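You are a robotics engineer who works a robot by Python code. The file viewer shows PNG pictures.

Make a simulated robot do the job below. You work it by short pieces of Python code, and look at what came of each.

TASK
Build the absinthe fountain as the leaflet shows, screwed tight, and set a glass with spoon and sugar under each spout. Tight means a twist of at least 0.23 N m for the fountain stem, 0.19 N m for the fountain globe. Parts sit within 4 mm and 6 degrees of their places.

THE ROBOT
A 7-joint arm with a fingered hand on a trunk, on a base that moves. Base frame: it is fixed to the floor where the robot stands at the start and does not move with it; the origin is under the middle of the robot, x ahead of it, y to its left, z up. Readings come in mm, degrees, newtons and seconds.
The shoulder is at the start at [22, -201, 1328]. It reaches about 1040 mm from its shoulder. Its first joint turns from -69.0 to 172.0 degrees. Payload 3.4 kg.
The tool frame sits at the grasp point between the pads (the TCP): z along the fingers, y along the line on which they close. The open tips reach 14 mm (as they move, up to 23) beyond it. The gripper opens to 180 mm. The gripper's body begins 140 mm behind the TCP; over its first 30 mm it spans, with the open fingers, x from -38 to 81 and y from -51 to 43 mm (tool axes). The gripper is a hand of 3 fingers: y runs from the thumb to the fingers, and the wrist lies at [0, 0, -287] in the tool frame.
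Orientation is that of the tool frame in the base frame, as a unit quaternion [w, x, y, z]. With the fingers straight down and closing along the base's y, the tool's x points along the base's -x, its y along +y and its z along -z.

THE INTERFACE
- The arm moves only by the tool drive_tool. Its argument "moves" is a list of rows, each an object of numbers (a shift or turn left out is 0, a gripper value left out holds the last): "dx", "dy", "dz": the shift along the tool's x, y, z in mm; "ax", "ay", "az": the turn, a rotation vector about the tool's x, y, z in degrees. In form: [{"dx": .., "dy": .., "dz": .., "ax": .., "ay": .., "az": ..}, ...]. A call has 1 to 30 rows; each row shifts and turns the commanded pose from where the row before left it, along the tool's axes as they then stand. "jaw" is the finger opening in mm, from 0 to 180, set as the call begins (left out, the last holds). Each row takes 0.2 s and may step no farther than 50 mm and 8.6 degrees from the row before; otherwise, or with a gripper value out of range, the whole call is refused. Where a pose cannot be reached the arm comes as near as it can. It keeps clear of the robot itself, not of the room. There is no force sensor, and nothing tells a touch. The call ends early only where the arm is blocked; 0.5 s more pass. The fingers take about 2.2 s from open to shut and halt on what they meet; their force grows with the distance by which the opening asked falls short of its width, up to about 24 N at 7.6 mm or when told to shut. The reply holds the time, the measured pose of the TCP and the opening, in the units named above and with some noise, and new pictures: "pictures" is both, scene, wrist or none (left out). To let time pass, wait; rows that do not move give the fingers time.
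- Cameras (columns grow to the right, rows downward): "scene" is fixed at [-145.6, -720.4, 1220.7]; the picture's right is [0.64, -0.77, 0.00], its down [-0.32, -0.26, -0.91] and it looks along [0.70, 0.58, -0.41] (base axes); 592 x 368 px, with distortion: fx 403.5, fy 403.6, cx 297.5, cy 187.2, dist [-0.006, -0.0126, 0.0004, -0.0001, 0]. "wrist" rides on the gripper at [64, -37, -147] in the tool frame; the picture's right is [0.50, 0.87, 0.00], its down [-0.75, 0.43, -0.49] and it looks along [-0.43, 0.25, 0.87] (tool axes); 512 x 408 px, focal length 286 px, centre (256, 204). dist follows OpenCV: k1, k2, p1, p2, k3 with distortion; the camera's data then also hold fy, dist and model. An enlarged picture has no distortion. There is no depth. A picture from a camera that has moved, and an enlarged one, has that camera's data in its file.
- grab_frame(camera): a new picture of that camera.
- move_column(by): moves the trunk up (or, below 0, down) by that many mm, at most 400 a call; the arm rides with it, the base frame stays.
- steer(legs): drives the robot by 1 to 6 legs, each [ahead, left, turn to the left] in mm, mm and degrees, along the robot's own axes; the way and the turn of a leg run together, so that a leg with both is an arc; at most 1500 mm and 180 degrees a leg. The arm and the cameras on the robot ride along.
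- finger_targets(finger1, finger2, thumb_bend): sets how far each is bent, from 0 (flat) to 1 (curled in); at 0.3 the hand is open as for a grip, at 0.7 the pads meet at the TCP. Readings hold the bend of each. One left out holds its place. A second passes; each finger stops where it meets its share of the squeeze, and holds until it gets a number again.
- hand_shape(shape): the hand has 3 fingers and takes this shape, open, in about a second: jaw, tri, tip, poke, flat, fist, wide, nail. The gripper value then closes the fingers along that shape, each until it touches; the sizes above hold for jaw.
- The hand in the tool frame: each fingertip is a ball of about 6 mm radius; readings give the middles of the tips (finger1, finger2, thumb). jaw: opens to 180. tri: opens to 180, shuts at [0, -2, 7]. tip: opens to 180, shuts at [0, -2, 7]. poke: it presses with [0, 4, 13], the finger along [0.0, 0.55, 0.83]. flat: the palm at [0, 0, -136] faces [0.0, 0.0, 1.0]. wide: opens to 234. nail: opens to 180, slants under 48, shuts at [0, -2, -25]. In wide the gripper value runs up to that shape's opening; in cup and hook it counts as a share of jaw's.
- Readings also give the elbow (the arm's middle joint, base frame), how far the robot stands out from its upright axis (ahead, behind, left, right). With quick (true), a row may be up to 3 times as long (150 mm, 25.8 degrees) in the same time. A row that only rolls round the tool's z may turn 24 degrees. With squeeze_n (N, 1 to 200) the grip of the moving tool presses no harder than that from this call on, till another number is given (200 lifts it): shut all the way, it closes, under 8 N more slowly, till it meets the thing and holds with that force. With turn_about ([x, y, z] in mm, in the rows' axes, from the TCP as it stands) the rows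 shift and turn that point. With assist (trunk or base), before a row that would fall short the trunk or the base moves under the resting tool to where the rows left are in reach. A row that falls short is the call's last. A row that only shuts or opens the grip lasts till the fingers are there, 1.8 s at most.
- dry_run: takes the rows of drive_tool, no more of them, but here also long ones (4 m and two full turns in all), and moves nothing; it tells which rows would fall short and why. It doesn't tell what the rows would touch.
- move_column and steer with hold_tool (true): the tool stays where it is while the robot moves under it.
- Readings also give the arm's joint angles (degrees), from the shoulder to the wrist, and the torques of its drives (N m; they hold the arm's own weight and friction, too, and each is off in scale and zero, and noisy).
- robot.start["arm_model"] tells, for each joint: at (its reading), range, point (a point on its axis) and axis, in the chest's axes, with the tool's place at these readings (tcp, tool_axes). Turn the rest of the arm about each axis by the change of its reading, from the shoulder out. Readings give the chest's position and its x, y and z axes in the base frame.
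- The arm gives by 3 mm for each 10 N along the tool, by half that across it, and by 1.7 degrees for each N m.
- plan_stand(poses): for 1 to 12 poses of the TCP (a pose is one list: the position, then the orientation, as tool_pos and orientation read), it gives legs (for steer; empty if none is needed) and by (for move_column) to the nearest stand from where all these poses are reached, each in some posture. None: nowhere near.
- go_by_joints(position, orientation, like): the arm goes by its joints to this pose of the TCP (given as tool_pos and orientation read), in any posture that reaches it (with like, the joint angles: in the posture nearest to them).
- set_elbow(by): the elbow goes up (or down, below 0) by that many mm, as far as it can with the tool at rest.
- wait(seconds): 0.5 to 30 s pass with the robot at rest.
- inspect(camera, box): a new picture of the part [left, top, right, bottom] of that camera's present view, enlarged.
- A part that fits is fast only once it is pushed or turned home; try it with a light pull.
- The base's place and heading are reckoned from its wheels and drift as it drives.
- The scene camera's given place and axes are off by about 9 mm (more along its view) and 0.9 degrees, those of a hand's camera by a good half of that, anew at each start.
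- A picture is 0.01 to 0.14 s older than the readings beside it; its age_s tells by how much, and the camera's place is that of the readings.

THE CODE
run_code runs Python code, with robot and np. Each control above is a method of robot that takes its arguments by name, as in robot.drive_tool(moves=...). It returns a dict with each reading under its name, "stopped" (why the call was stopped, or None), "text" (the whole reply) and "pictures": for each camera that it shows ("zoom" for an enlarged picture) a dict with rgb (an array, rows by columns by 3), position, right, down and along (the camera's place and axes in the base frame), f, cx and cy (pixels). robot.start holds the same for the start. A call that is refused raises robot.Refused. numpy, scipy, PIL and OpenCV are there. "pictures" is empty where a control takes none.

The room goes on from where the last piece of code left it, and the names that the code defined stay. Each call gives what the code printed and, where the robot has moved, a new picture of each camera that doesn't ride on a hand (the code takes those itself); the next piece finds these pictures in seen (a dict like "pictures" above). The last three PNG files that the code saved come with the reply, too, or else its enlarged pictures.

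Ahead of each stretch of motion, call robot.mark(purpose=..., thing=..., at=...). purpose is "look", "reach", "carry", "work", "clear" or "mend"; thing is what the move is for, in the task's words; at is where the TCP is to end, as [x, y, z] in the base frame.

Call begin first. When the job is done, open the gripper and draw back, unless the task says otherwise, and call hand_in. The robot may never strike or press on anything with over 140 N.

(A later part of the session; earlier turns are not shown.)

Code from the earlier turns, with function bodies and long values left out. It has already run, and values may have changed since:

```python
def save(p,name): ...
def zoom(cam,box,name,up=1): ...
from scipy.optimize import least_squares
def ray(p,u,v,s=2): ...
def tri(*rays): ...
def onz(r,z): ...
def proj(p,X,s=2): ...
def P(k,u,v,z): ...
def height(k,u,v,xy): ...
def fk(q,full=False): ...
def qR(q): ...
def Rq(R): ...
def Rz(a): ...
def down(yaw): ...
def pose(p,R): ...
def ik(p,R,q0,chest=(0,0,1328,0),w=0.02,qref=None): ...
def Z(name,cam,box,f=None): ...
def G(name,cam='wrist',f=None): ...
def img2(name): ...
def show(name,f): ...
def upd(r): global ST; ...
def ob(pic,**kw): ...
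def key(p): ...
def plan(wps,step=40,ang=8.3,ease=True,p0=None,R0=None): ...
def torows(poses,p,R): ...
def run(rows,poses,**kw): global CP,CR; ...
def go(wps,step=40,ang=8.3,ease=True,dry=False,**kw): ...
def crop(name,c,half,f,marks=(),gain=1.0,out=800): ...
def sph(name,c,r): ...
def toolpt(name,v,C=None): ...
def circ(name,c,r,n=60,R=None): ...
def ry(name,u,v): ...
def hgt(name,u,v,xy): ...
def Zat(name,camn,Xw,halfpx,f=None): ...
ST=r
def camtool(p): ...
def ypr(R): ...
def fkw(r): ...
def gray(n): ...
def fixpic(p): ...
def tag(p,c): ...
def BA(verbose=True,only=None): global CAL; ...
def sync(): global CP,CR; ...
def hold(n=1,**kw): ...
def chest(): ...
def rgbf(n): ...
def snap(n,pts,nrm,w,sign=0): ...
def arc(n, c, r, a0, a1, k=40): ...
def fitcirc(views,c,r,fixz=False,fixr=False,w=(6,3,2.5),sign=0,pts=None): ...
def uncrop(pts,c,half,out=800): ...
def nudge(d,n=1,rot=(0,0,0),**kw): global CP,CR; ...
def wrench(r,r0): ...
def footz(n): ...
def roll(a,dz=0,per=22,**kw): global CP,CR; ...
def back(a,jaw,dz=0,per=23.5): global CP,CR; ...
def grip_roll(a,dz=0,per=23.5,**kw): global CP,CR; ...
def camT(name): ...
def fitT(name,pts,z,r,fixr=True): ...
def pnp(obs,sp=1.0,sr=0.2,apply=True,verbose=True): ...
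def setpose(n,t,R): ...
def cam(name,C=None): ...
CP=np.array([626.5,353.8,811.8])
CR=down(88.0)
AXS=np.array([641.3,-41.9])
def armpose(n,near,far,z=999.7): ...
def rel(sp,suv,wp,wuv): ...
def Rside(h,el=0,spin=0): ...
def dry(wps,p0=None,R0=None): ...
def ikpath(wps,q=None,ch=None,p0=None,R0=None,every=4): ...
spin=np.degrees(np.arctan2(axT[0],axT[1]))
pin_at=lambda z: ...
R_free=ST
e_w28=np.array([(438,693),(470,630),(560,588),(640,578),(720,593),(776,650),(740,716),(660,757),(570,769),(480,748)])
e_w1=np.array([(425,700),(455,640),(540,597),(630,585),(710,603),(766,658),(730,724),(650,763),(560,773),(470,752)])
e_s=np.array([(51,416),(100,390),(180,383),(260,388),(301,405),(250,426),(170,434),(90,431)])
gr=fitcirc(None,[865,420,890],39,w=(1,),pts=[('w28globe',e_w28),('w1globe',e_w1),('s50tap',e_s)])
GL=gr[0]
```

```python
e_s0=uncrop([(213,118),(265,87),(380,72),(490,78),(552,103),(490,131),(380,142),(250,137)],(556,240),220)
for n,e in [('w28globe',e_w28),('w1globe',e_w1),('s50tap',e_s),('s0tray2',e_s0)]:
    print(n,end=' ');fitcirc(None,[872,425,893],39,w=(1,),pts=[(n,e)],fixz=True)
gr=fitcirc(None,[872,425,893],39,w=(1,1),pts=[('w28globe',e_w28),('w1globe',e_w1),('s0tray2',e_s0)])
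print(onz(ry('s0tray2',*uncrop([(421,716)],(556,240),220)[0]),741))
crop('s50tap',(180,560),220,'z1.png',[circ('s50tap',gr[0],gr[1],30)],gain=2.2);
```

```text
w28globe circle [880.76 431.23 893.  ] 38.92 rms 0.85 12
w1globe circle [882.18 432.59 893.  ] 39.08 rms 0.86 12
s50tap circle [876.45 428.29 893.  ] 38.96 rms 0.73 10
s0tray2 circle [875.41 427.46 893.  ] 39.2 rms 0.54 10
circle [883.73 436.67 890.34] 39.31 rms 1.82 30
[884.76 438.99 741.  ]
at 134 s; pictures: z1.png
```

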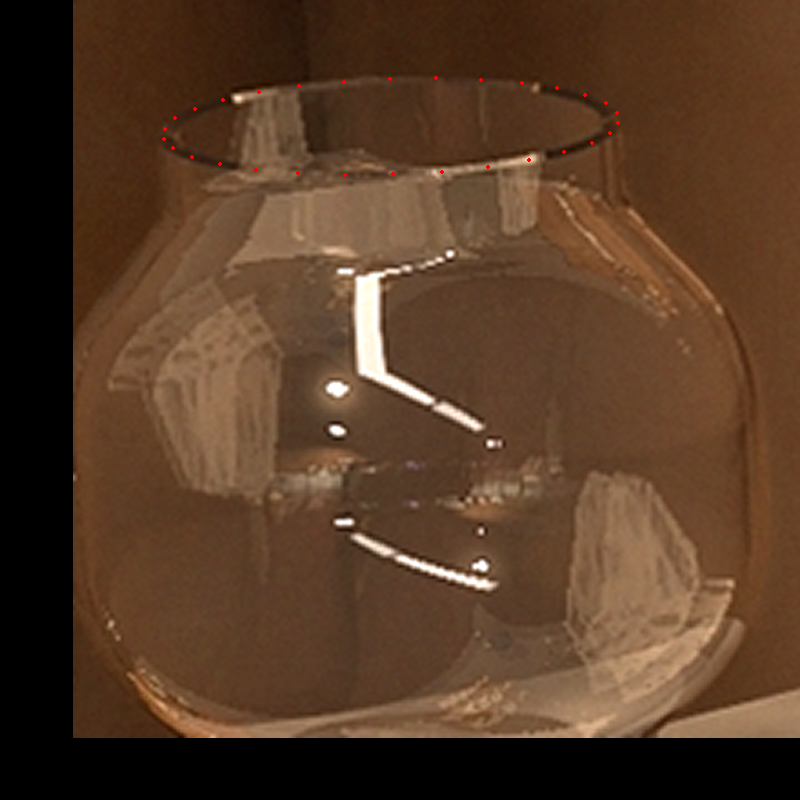

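```python
GL=np.array([884,437,890.3])
zc=CR[:,2]
W1=[(CP-zc*22+[0,0,3],CR,11)]
W2=[(CP-zc*36+[0,0,35],Rside(80,15,spin*.5),20),((545,-70,1090),Rside(82,62),30),((620,90,1085),down(180),40),((840,380,1000),down(215),42),((884,437,965),down(222),25),((884,437,935),down(222),12)]
rows,poses=plan(W1+W2+[((884,437,833),down(222))]);print(len(rows))
print(robot.dry_run(moves=torows(poses[1::2]+[poses[-1]],CP,CR))['text'])
```

```text
33
every row is in reach
fingertips at the last pose, as now bent (base frame): [[907.0, 440.0, 827.0], [878.0, 414.0, 827.0], [871.0, 452.0, 827.0]]
at 134 s; pictures: scene
```

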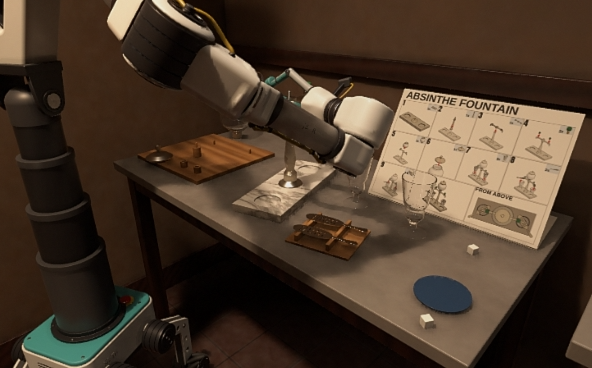

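```python
go(W1+W2[:2],ang=8,jaw=37)
Zat('s55hub','scene',(640.8,-42.4,990),50,'z1.png')
robot.mark(purpose='reach',thing='fountain globe',at=[884,437,833])
go(W2[2:],jaw=160,squeeze_n=16)
G('w56full',f='z2.png');Z('w56globe','wrist',[140,70,380,270],'z3.png')
```

```text
t 136.7 stop None tcp [545.1, -71.0, 1089.7] ypr [171.85   0.44 -28.1 ] gap 35.4
  q [82.1, 130.7, -88.6, 110.9, -58.8, 79.7, -85.6] tau [-3.77, 1.77, 7.64, 0.05, 1.15, -0.04, 0.09]
  err [ 0.1 -1.  -0.3] [ 0.04 -0.45 -0.15] rows 11
t 142.1 stop None tcp [884.7, 435.8, 935.5] ypr [-137.91   -0.11   -0.04] gap 159.8
  q [76.7, 20.7, -74.2, 44.8, -106.9, 88.2, -89.0] tau [22.36, 0.1, 5.38, 2.21, 0.95, 0.13, 0.11]
  err [ 0.7 -1.2  0.5] [-0.04  0.11  0.09] rows 21
at 142 s; pictures: scene, z1.png, z2.png, z3.png
```

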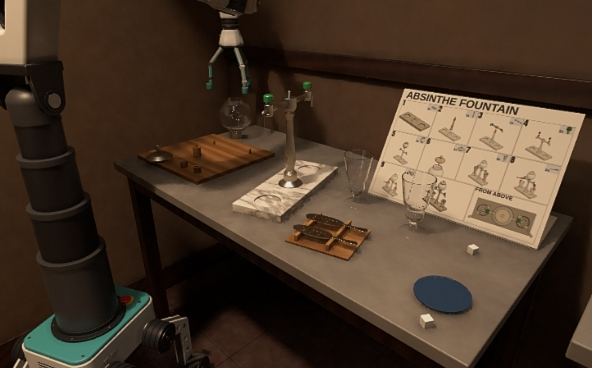

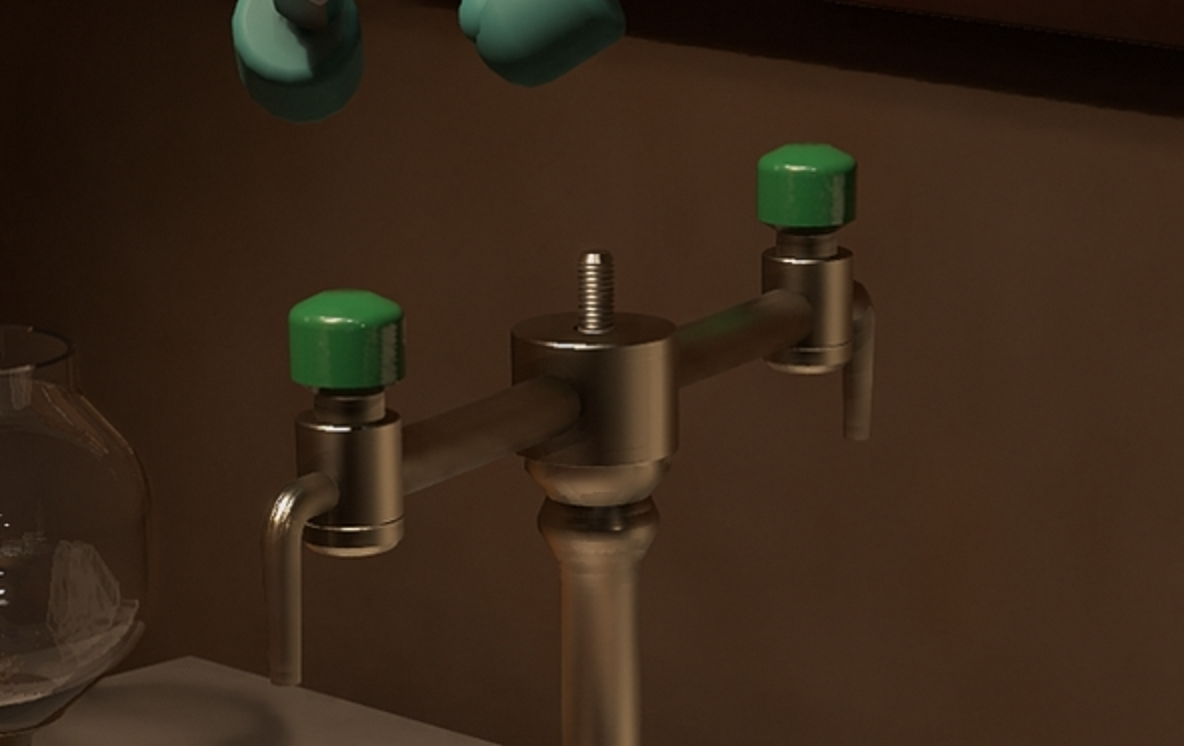

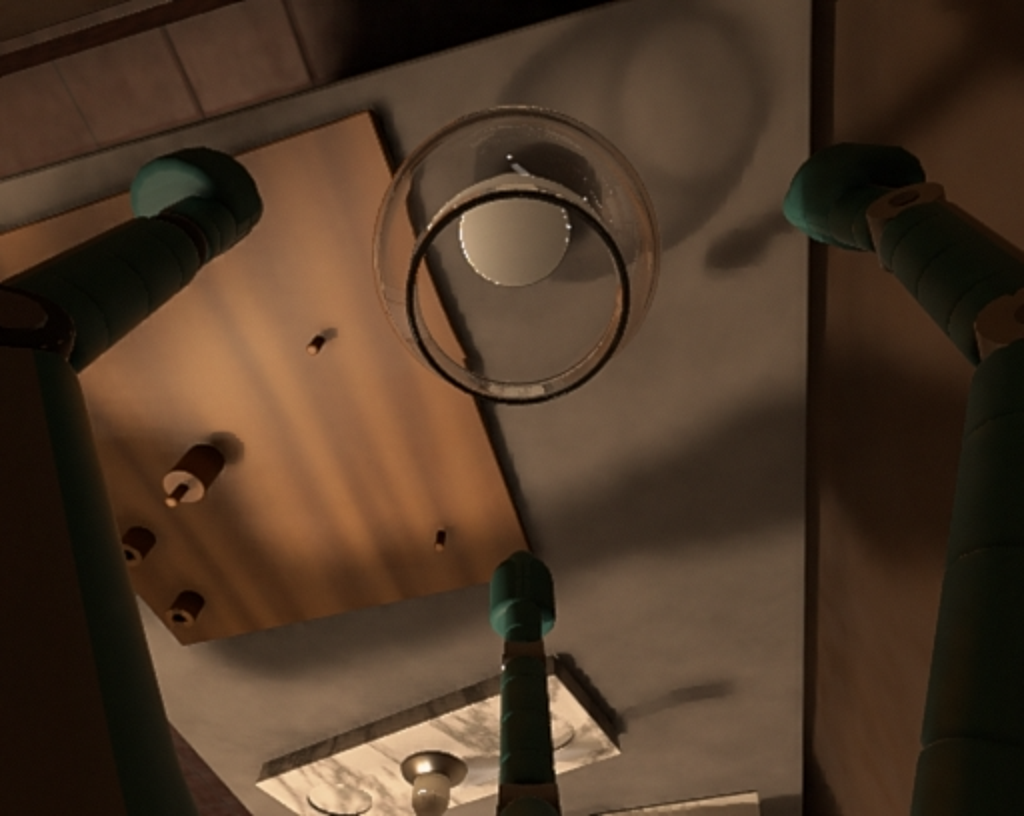

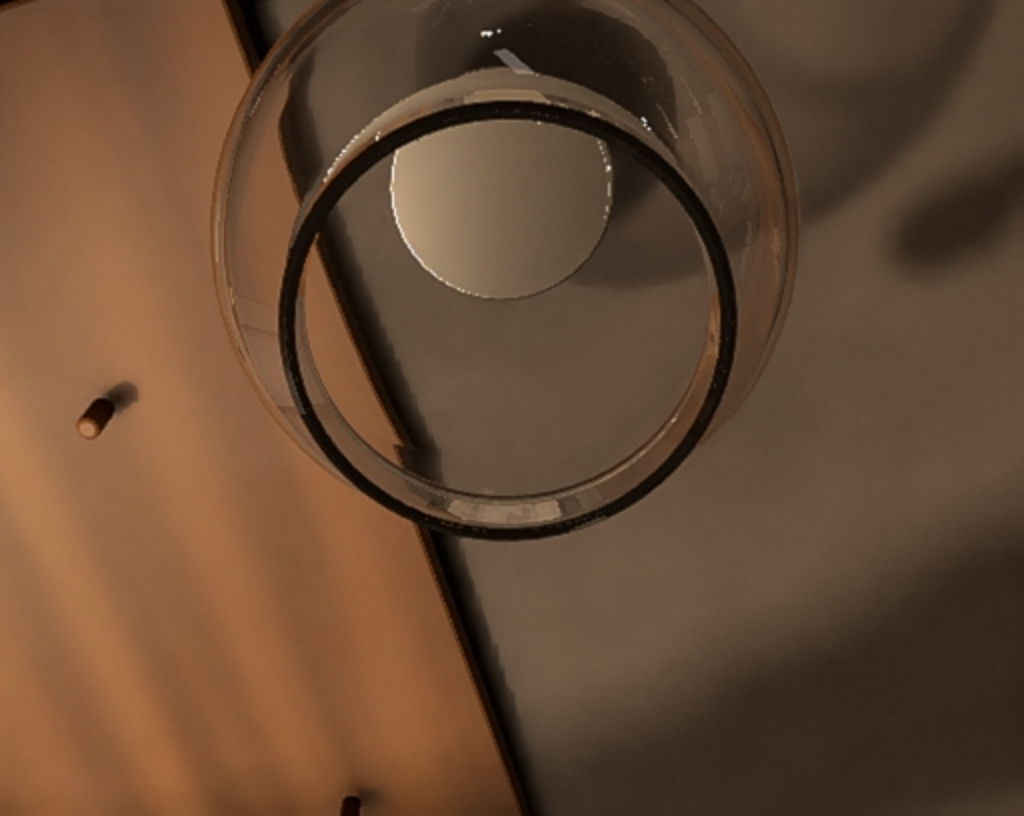

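```python
print(armpose('s55hub',(349,418),(807,254)))
e=np.array([(279,320),(340,163),(507,100),(675,165),(737,320),(670,480),(510,541),(345,482)])
e=snap('w56globe',e,(e-[508,320])/np.linalg.norm(e-[508,320],axis=1)[:,None],5)
t,R=pnp([('w56globe','peg2',(89,426)),('w56full','tfl',(370,111)),('w56full','so1',(179,616)),('w56full','peg1',(440,546)),('w56full','b3',(621,753)),('w56full','b1',(257,783))])
gr=fitcirc(None,GL,39.3,w=(1,1),pts=[('w56globe',e),('s0tray2',e_s0),('w28globe',e_w28)])
c=fitT('w56globe',e,t[2]-gr[0][2],39.3,False);print(c)
off=CR@np.array([c[0][0],c[0][1],0]);print(off)
p0=CP+[off[0],off[1],0]
go([(p0+[0,0,-50],CR),(p0+[0,0,-(t[2]-832)],CR,12)],step=18,jaw=146)
G('w57full');Z('w57globe','wrist',[110,90,410,330],'z1.png')
Zat('s57globe','scene',(884,437,830),50,'z2.png')
```

```text
[(array([547.59, -57.5 , 998.79]), np.float64(9.45)), (array([734.82, -25.22, 998.55]), np.float64(10.11))]
pnp tool [883.88 434.49 936.17] [-137.89   -0.09   -0.17] d [-0.82 -0.59  1.18  0.08  0.13  0.06] res [ 0.3  1.  -0.5 -1.8  1.   0.5 -0.6  1.3  0.  -0.4 -0.8 -0.5]
circle [883.15 436.11 890.34] 39.6 rms 1.21 26
(array([ 0.48, -1.68, 39.78]), np.float64(0.04904773148541786))
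[-0.76  1.57  0.  ]
t 144.4 stop None tcp [884.1, 438.2, 833.8] ypr [-137.91   -0.11   -0.04] gap 146.3
  q [70.3, 15.8, -75.5, 33.9, -108.3, 78.6, -94.1] tau [22.4, -0.01, 4.54, 2.92, 0.79, 0.0, 0.15]
  err [ 0.86 -0.37  2.97] [-0.04  0.11  0.09] rows 9
at 144 s; pictures: scene, z1.png, z2.png
```

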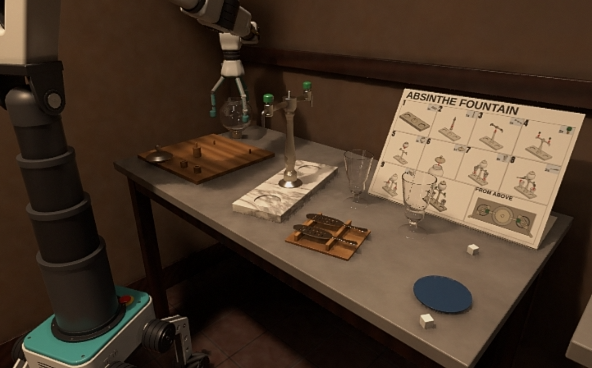

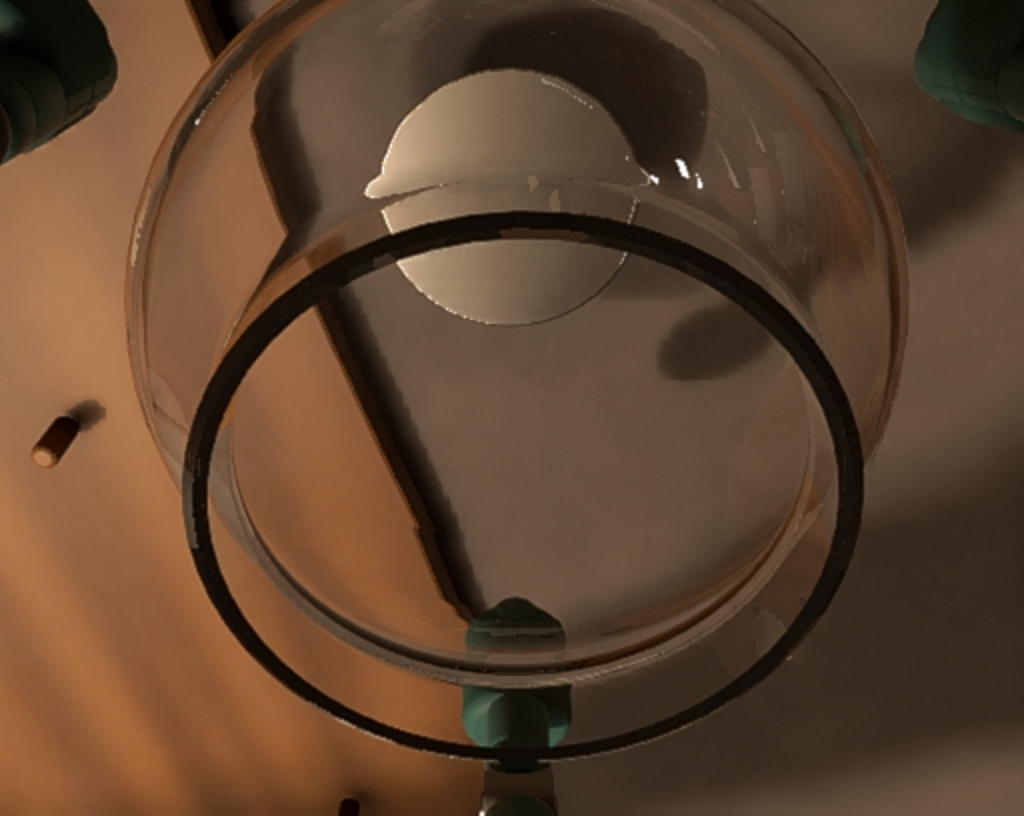

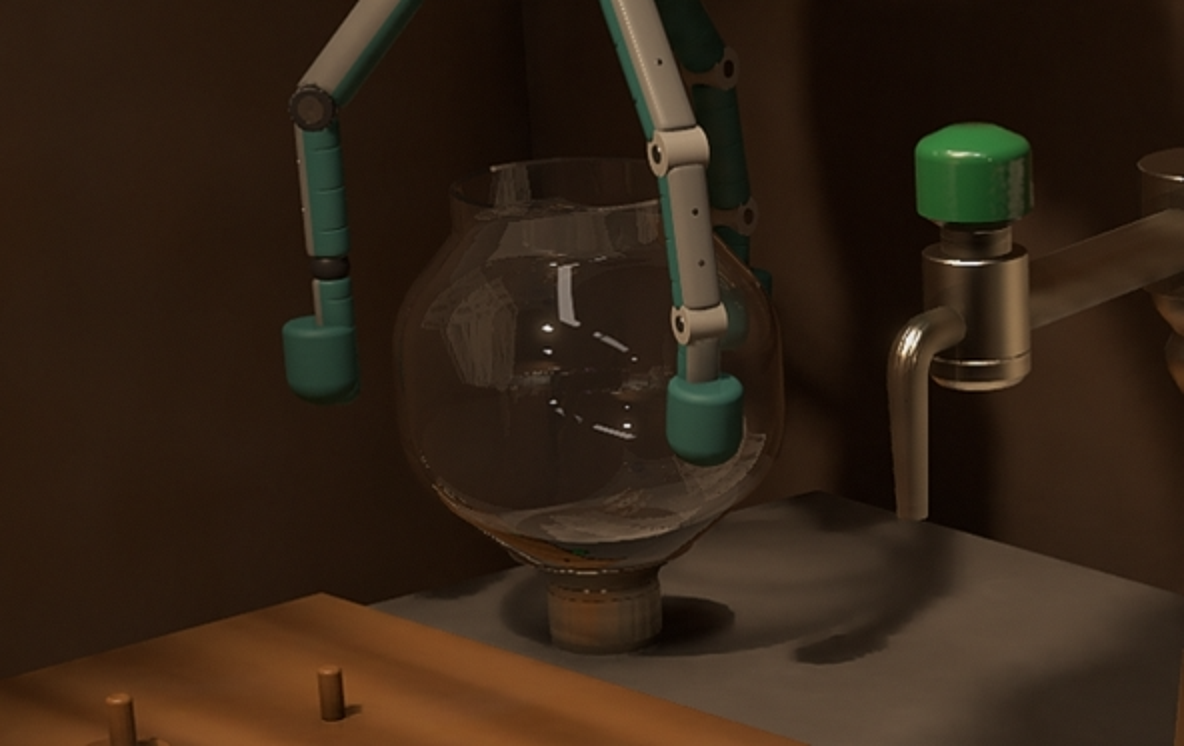

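```python
def fitTz(name,pts,r,z0):
    c=camT(name)
    def f(x):
        Q=np.array([onz(ray(c,*q),x[2])[:2] for q in pts]);return np.linalg.norm(Q-x[:2],axis=1)-r
    s=least_squares(f,[0,0,z0]);return s.x,s.fun.std()
e=np.array([(183,490),(280,292),(525,211),(770,295),(865,490),(765,682),(525,761),(285,688)])
RIMN=(e-[524,486])/np.linalg.norm(e-[524,486],axis=1)[:,None]
e=snap('w57globe',e,RIMN,6)
c=fitTz('w57globe',e,39.7,-57);print(c)
print(hgt('s57globe',590,372,GL),hgt('s57globe',604,637,GL))
off=CR@np.array([c[0][0],c[0][1],0]);print(off)
go([(CP+[off[0],off[1],-(c[0][2]*0+(58.5+c[0][2]))],CR)],step=3,jaw=134)
hold(1,jaw=0,squeeze_n=14)
Z('w58globe','wrist',[110,90,410,330],'z1.png')
Zat('s58globe','scene',(884,437,830),50,'z2.png')
```

```text
(array([ -1.47,  -0.05, -57.23]), np.float64(0.030226624672103488))
(array([883.8 , 437.17, 829.69]), np.float64(0.32190563511022285)) (array([882.81, 438.05, 741.06]), np.float64(0.32953927545114037))
[-1.13 -0.94  0.  ]
t 145.1 stop None tcp [882.4, 438.2, 830.7] ypr [-137.91   -0.11   -0.04] gap 135.7
  q [70.0, 16.2, -75.6, 34.7, -108.4, 78.5, -93.6] tau [22.53, -0.11, 4.5, 2.53, 0.9, 0.14, 0.01]
  err [0.29 0.57 1.13] [-0.04  0.11  0.09] rows 1
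t 146.4 stop None tcp [881.7, 439.5, 829.9] ypr [-137.91   -0.07   -0.15] gap 114.8
  q [70.0, 16.1, -75.5, 34.6, -108.3, 78.6, -93.7] tau [22.46, 1.34, 4.59, 1.52, 0.26, 0.03, 0.04]
  tips [[58.2, 33.8, 7.9], [-56.1, 33.0, 8.1], [0.5, -61.1, 7.2]]
at 146 s; pictures: scene, z1.png, z2.png
```

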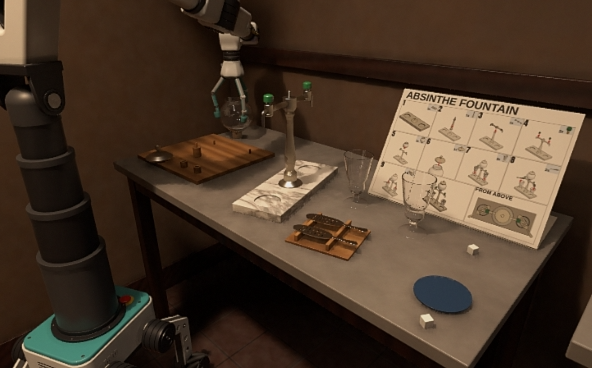

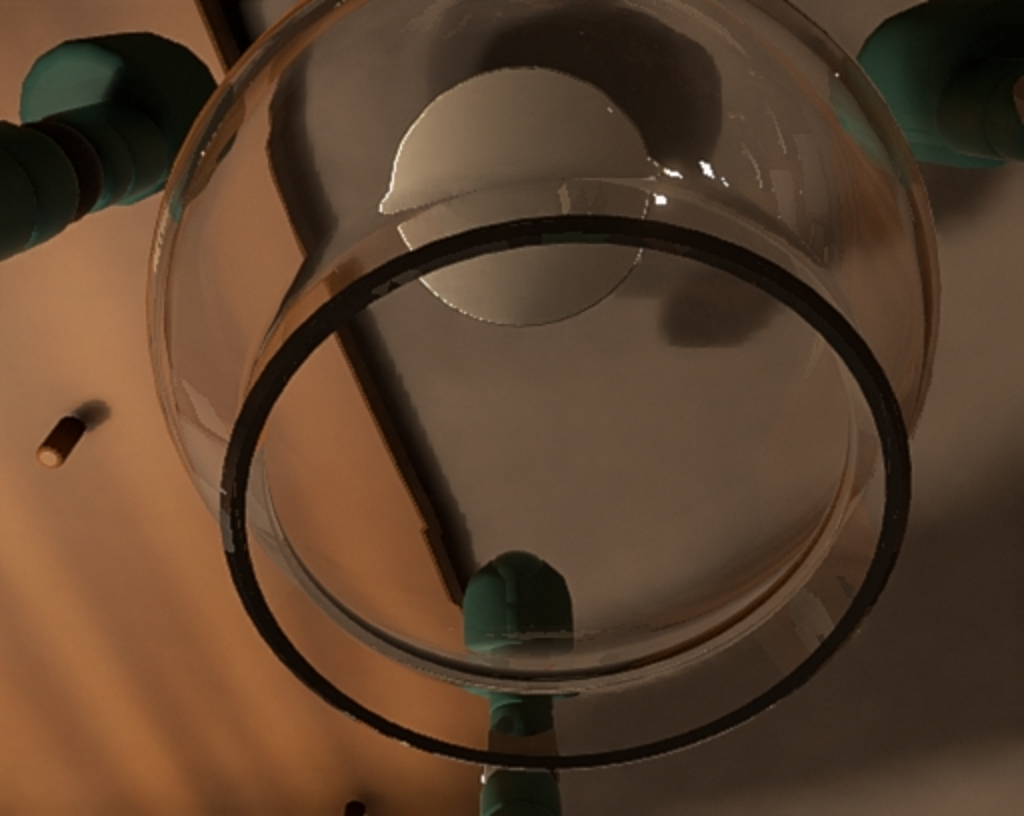

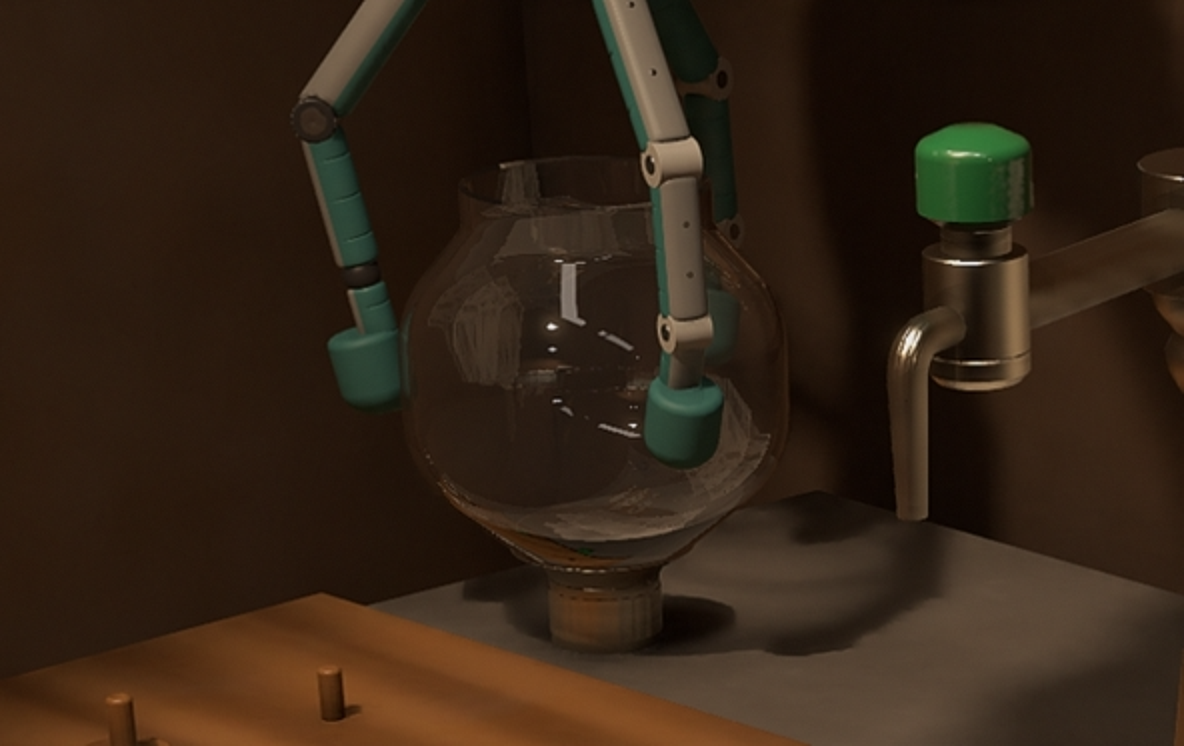

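```python
W=[((882,438,865),CR,12),((830,370,1000),down(232),36),((680,70,1145),down(268),40),((641,-42,1146),down(278),22),((641,-42,1120),down(278),10)]
rows,poses=plan(W);print(len(rows));print(robot.dry_run(moves=rows)['text']);ikpath(W,every=6)
```

```text
26
every row is in reach
fingertips at the last pose, as now bent (base frame): [[667.0, 19.0, 1112.0], [682.0, -94.0, 1112.0], [581.0, -52.0, 1113.0]]
   0 [882. 438. 833.] [  69.   15.  -75.   33. -108.   78.  -95.] elbow [ 627.  202. 1203.] e 0.0
   6 [845. 391. 972.] [  76.   32.  -74.   63. -104.   92.  -90.] elbow [ 642.   98. 1256.] e 0.0
   12 [ 745.  214. 1102.] [  81.   62.  -69.   97.  -92.  103. -107.] elbow [ 571.  -87. 1309.] e 0.0
   18 [ 664.   26. 1145.] [  81.   93.  -66.  109.  -84.  104. -144.] elbow [ 411. -209. 1343.] e 0.0
   24 [ 641.  -42. 1127.] [  80.  103.  -70.  109.  -84.   99. -161.] elbow [ 344. -229. 1352.] e 0.0
   25 [ 641.  -42. 1120.] [  80.  104.  -71.  109.  -84.   98. -161.] elbow [ 342. -230. 1353.] e 0.0
at 146 s; pictures: scene
```

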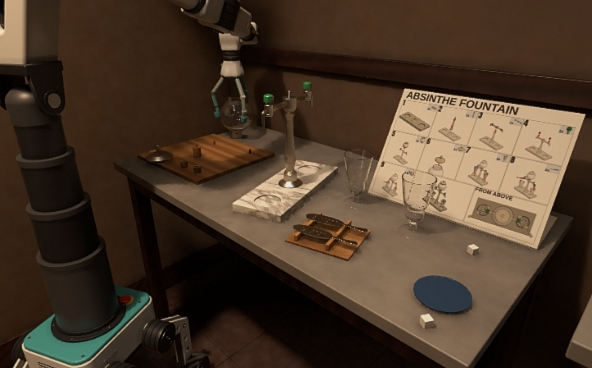

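```python
robot.mark(purpose='carry',thing='fountain globe',at=[641,-42,1094])
go(W,squeeze_n=18)
print(ST['fingertips'])
G('w59full',f='z1.png');Z('w59globe','wrist',[110,90,410,330],'z2.png')
Zat('s59hub','scene',(641,-42,1030),50,'z3.png');Z('s59globe','scene',[235,5,345,110]);
```

```text
t 152.1 stop None tcp [640.4, -43.6, 1118.8] ypr [-82.3    0.08   0.09] gap 113.3
  q [78.1, 103.8, -67.1, 110.8, -83.8, 99.0, -159.2] tau [4.63, 3.08, 8.14, -0.42, 1.2, -0.02, 0.0]
  err [-0.6 -1.6 -1.2] [ 0.09 -0.08 -0.3 ] rows 26
[[58.2, 33.8, 7.9], [-56.1, 33.0, 8.1], [0.4, -59.1, 6.4]]
at 152 s; pictures: scene, z1.png, z2.png, z3.png
```

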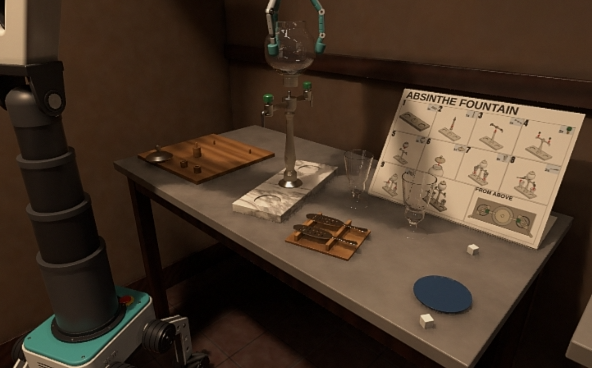

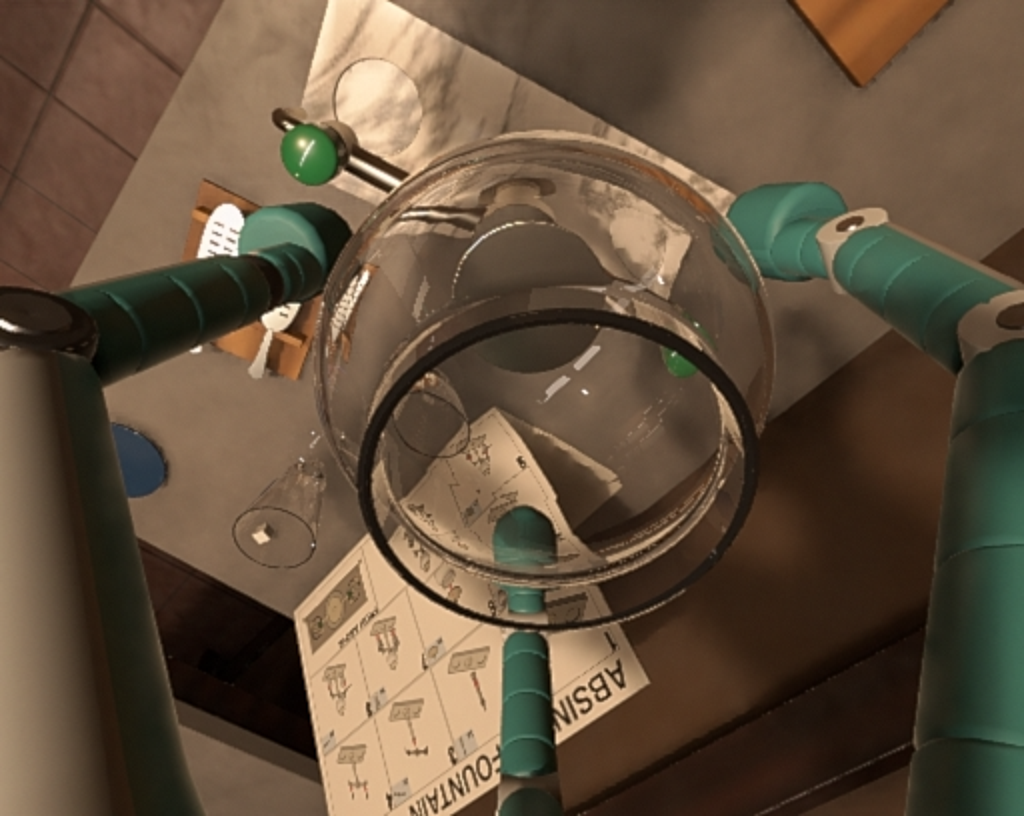

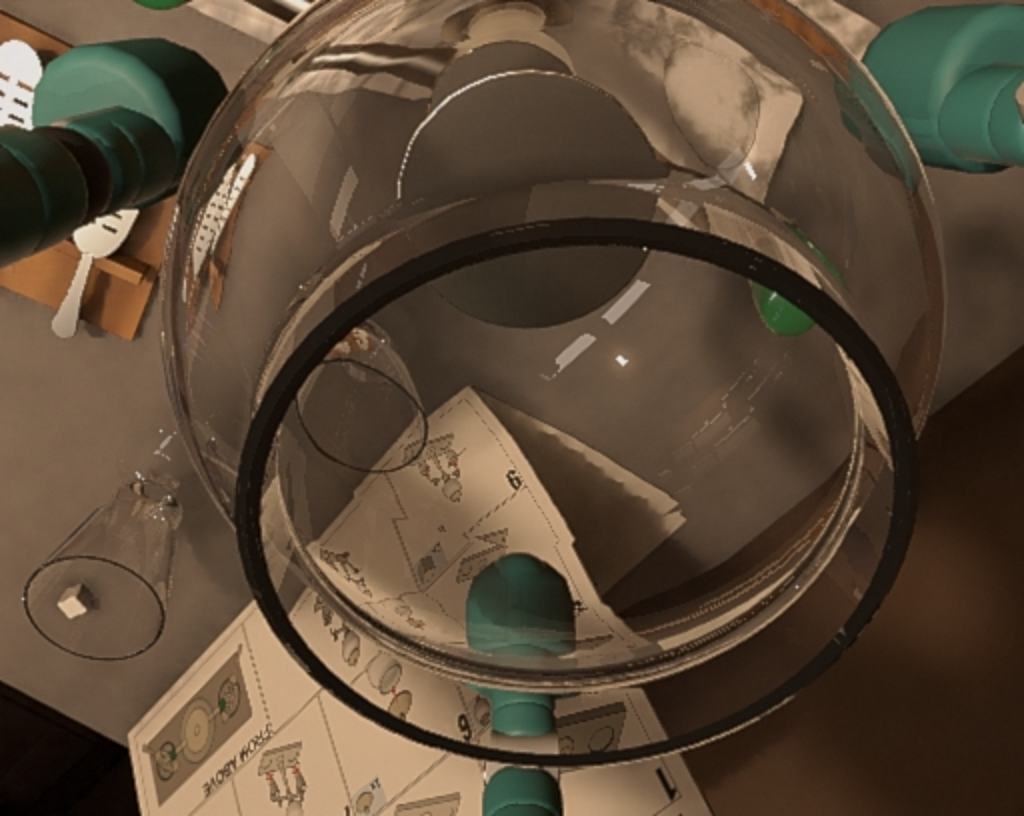

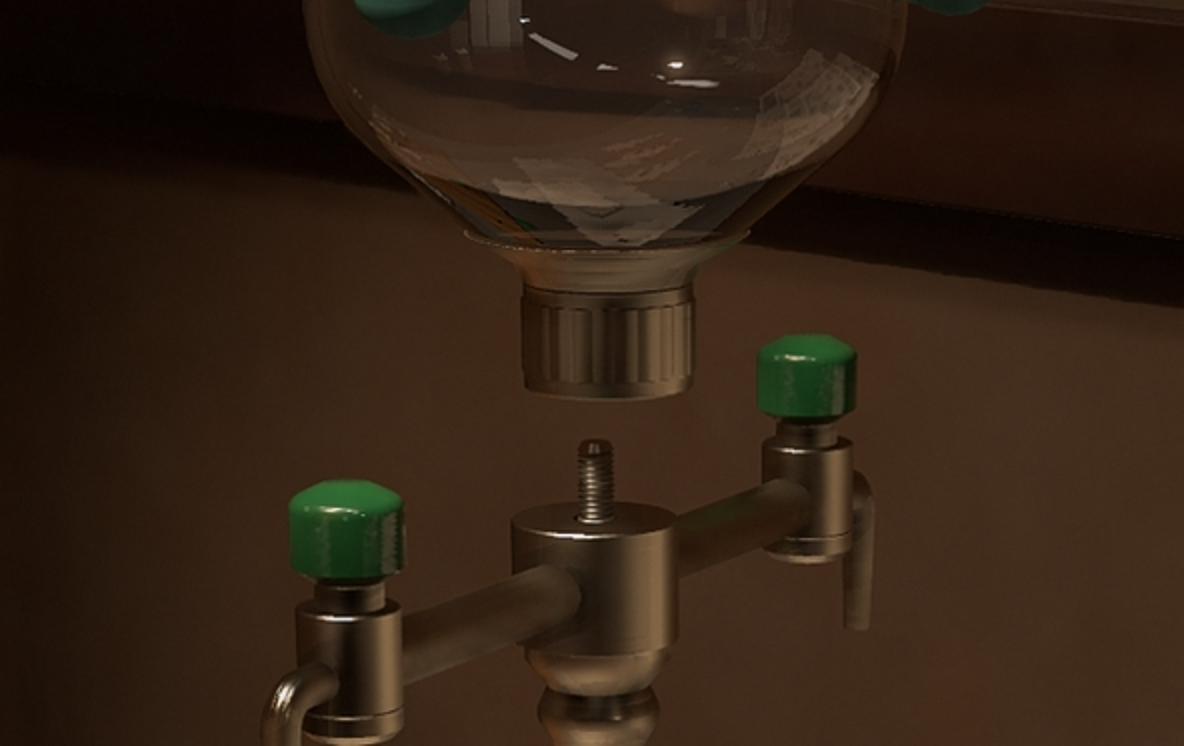

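```python
def rimT(n,dx,dy):
    e=np.array([(183,490),(280,292),(525,211),(770,295),(865,490),(765,682),(525,761),(285,688)])+[dx,dy]
    e=snap(n,e,RIMN,8);return fitTz(n,e,39.7,-58)
rT=rimT('w59globe',52,5);print('rim',rT)
r57=rimT('w57globe',0,0)
d57=fitT('w57globe',[(381,200),(640,200),(510,324),(510,69),(420,290),(600,291)],r57[0][2]+149.5-32,30.3,False);print('disc57',d57,r57)
d59=fitT('w59globe',[(398,203),(659,203),(528,328),(528,71),(438,293),(618,295)],rT[0][2]+149.5-32,30.3,False);print('disc59',d59)
discT=np.r_[d59[0][:2]-d57[0][:2]+r57[0][:2],rT[0][2]+117.5];rimTt=rT[0]
axT=(discT-rimTt)/np.linalg.norm(discT-rimTt);botT=rimTt+axT*149.5;print('axis',axT,'bottom',botT)
Z('w59tap','wrist',[120,35,205,105],'z1.png');Z('w59rack','wrist',[80,80,200,200]);Z('w59c','wrist',[380,0,480,70],'z2.png');show('s59globe','z3.png')
```

```text
rim (array([  0.93,   5.49, -57.82]), np.float64(0.1750274348710945))
disc57 (array([-1.32,  0.17, 29.24]), np.float64(0.2688823882357754)) (array([ -1.47,  -0.05, -57.23]), np.float64(0.030226624671029486))
disc59 (array([ 0.3 ,  3.97, 29.42]), np.float64(0.29957383595562487))
axis [-0.01 -0.01  1.  ] bottom [-0.07  3.28 91.66]
at 152 s; pictures: z1.png, z2.png, z3.png
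```

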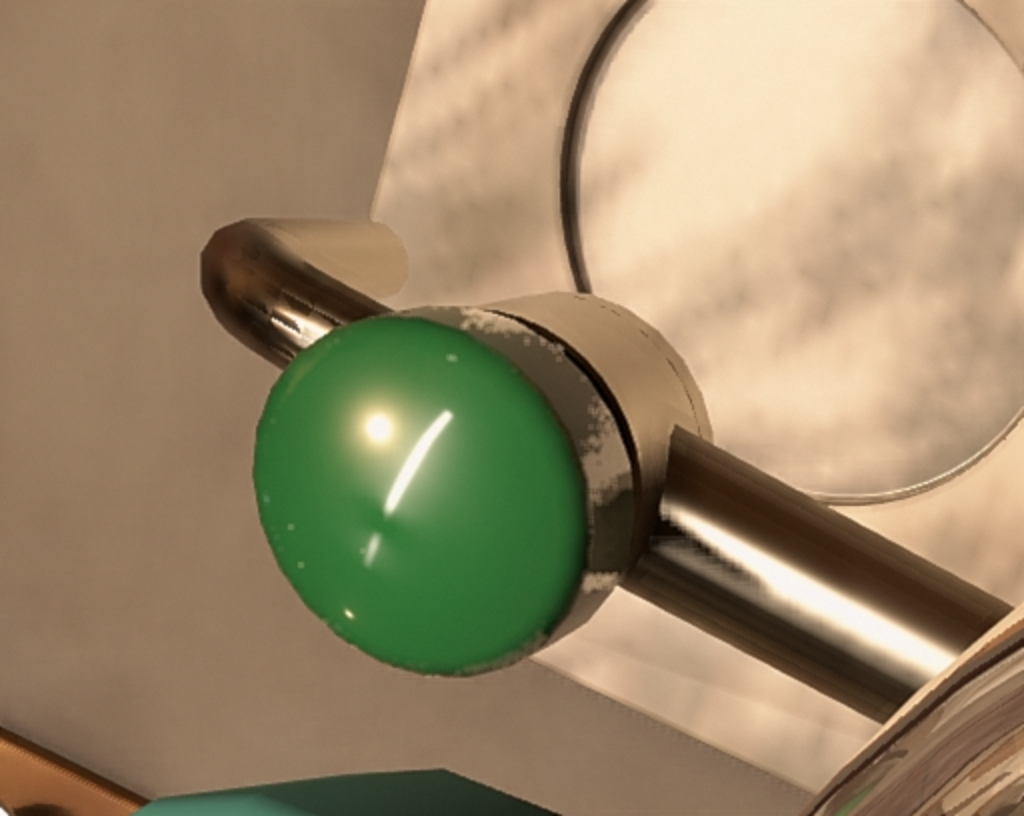

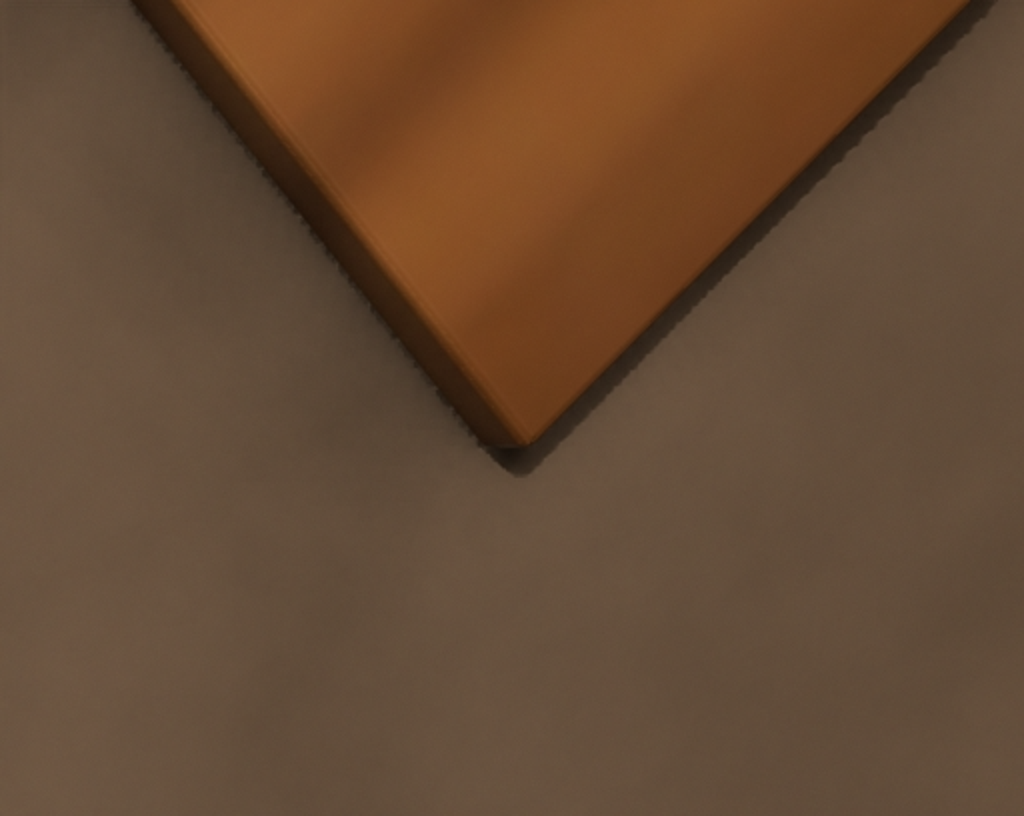

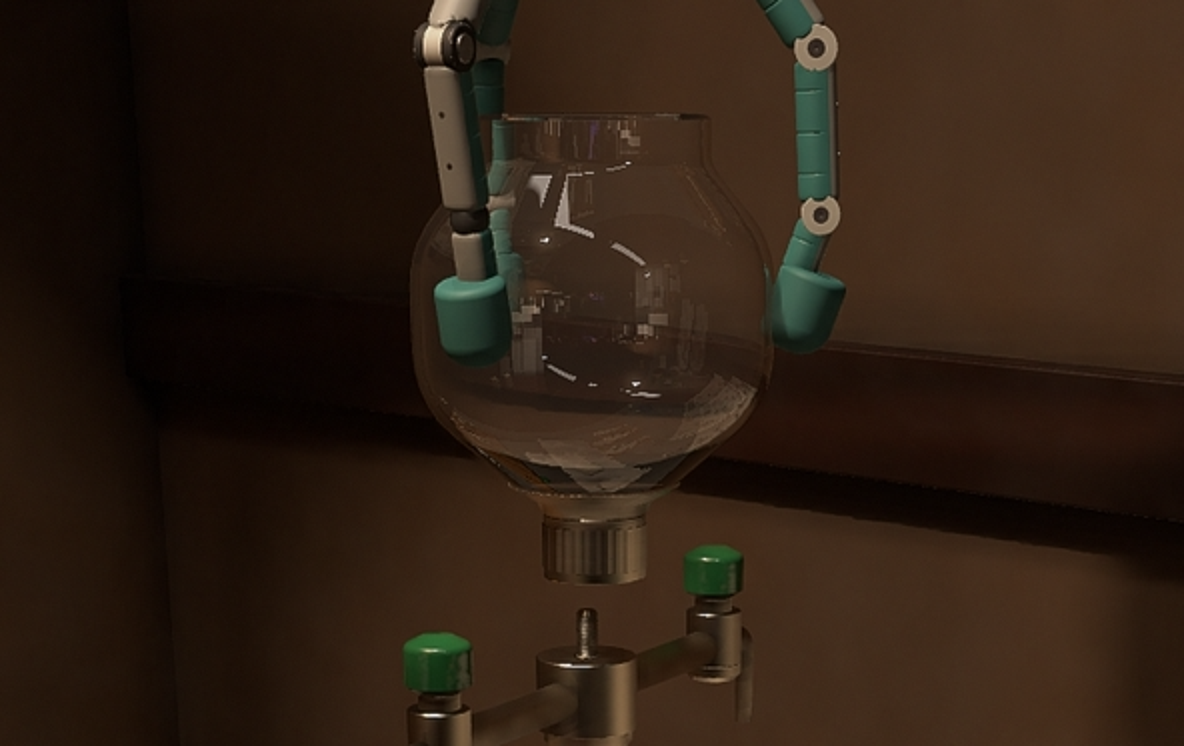

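```python
capN=hgt('s59hub',347,499,[547.6,-57.5])[0];print(capN)
t,R=pnp([('w59tap',[547.6,-57.5,capN[2]],(421,497)),('w59c','tfr',(528,444)),('w59full','r1',(205,179)),('w59full','r3',(297,379)),('w59full','cB',(260,538))])
botW=t+R@botT;rimW=t+R@rimTt;print('bot',botW,'rim',rimW)
print('scene bot',hgt('s59hub',608.5,386,botW),'tip',hgt('s59hub',595.5,443,AXS),'rim',hgt('s59globe',601,116,rimW))
```

```text
[ 547.82  -57.73 1020.21]
pnp tool [ 641.87  -43.12 1118.6 ] [-82.16   0.    -0.1 ] d [ 0.67  1.08 -0.28 -0.04  0.22  0.09] res [ 0.5 -0.1 -0.  -0.2 -0.6  0.5  0.5  1.3 -1.  -0.9]
bot [ 644.97  -42.76 1026.94] rim [ 647.28  -41.43 1176.42]
scene bot (array([ 644.79,  -42.54, 1026.46]), np.float64(0.21156514869768595)) tip (array([ 641.21,  -41.8 , 1014.97]), np.float64(0.21212585712310472)) rim (array([ 649.23,  -43.72, 1176.72]), np.float64(0.33205204686298095))
at 152 s; pictures: none, as the robot has not moved
```

```python
go([(CP+[-3.5,0.8,-4],CR),(CP+[-3.5,0.8,-9.5],CR)],step=3.5,ease=False)
R_free=ST
G('w60full');Z('w60tap','wrist',[120,35,205,105],'z1.png');Z('w60globe','wrist',[110,90,410,330])
Zat('s60hub','scene',(641,-42,1030),50);crop('s60hub',(596,440),150,'z2.png',gain=2.0);
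```

```text
t 153.7 stop None tcp [636.6, -42.9, 1108.7] ypr [-81.72   0.07   0.09] gap 113.2
  q [77.5, 104.3, -68.2, 111.7, -83.9, 97.4, -159.5] tau [4.53, 2.56, 8.49, -0.87, 1.19, 0.11, 0.14]
  err [-0.9 -1.7 -1.8] [ 0.09 -0.08  0.28] rows 4
at 154 s; pictures: scene, z1.png, z2.png
```

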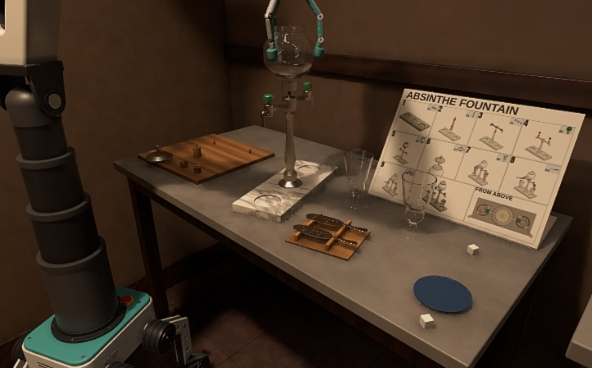

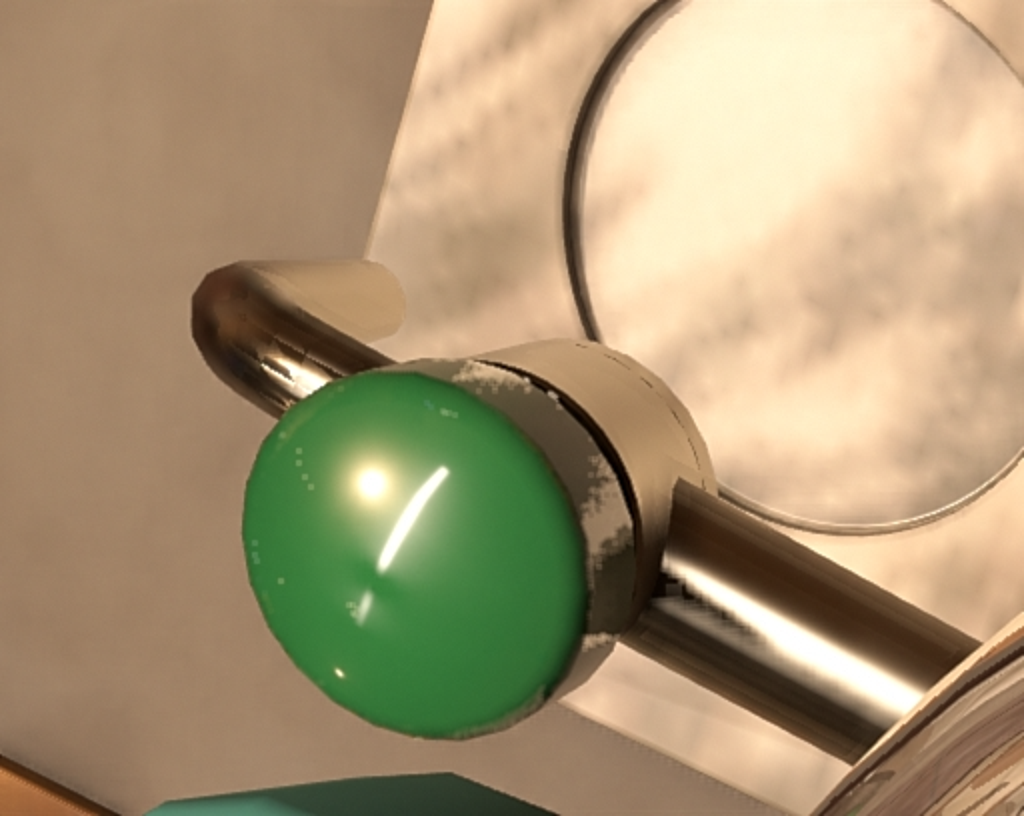

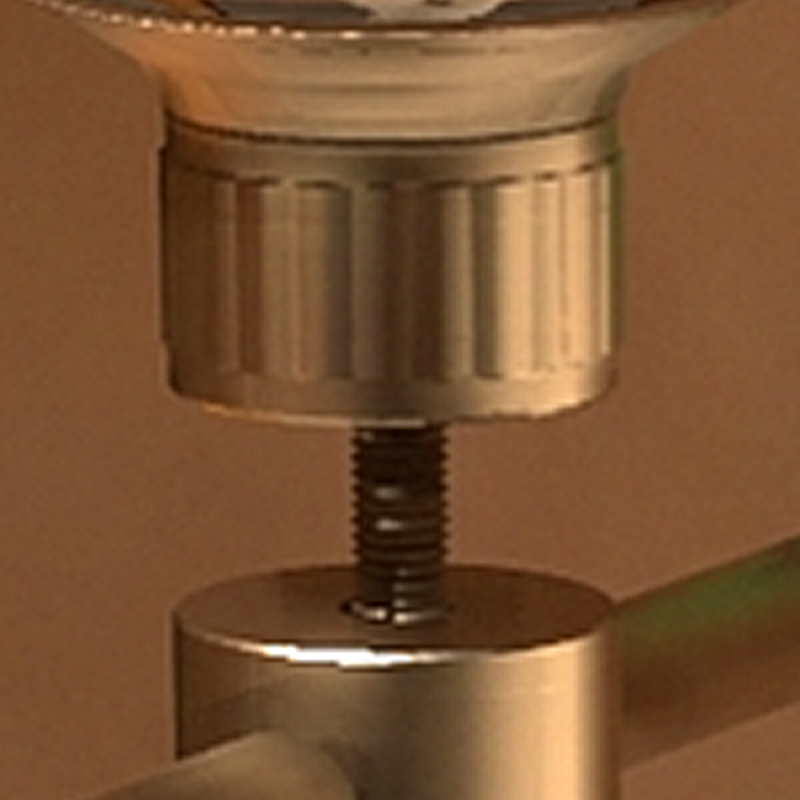

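```python
a0=onz(ray(camT('w59tap'),421,497),1118.6-1020.2);a1=onz(ray(camT('w60tap'),414,555),1118.6-9.5-1020.2)
mv=-(R@(a1-a0));print('moved',mv,'bottom now',botW[:2]+mv[:2])
corr=np.array([641.25,-41.85])-(botW[:2]+mv[:2]);lat=np.array([.64,-.77]);corr=corr+lat*(0.45-corr@lat);print(corr)
robot.mark(purpose='work',thing='fountain globe',at=[637,-43,1091])
go([(CP+[corr[0],corr[1],-2],CR),(CP+[corr[0],corr[1],-9],CR)],step=3,ease=False)
w=wrench(ST,R_free);print(w,ST['fingertips'])
def gl(n,f='z1.png'):
    Zat(n,'scene',(641,-42,1030),50);crop(n,(596,470),150,f,gain=2.0)
gl('s61')
if np.linalg.norm(w[1])<3.5:
    go([(CP+[0,0,-5.5],CR)],step=2.5,ease=False);print(wrench(ST,R_free),ST['fingertips']);gl('s62','z2.png')
```

```text
moved [-3.16  0.83 -9.49] bottom now [641.81 -41.92]
[-0.01 -0.59]
t 155.0 stop None tcp [638.9, -43.1, 1101.9] ypr [-81.72   0.09  -0.07] gap 113.2
  q [76.9, 104.6, -69.1, 111.6, -84.2, 96.1, -160.0] tau [4.71, 3.44, 8.2, -1.22, 0.93, -0.27, 0.03]
  err [ 1.41 -1.31  0.4 ] [0.08 0.09 0.28] rows 4
(array([ 1.3 ,  2.6 ,  2.  , -0.79,  0.78, -0.11]), array([-1.35,  0.19,  1.06])) [[57.9, 34.9, 7.8], [-55.6, 34.3, 7.7], [-0.2, -58.0, 7.7]]
t 155.8 stop None tcp [635.1, -43.5, 1097.3] ypr [-81.72   0.22   0.26] gap 113.7
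  q [76.7, 104.9, -69.6, 111.9, -84.3, 95.1, -159.9] tau [5.11, 2.33, 8.24, -1.01, 0.7, -1.0, 0.1]
  err [-2.39 -1.71  1.3 ] [ 0.26 -0.23  0.28] rows 3
(array([-0.45,  0.48,  3.55, -0.44,  0.98, -0.04]), array([-3.73, -0.9 ,  2.82])) [[57.1, 33.9, 8.3], [-57.1, 32.2, 8.4], [-0.2, -59.3, 7.3]]
at 156 s; pictures: scene, z1.png, z2.png
```

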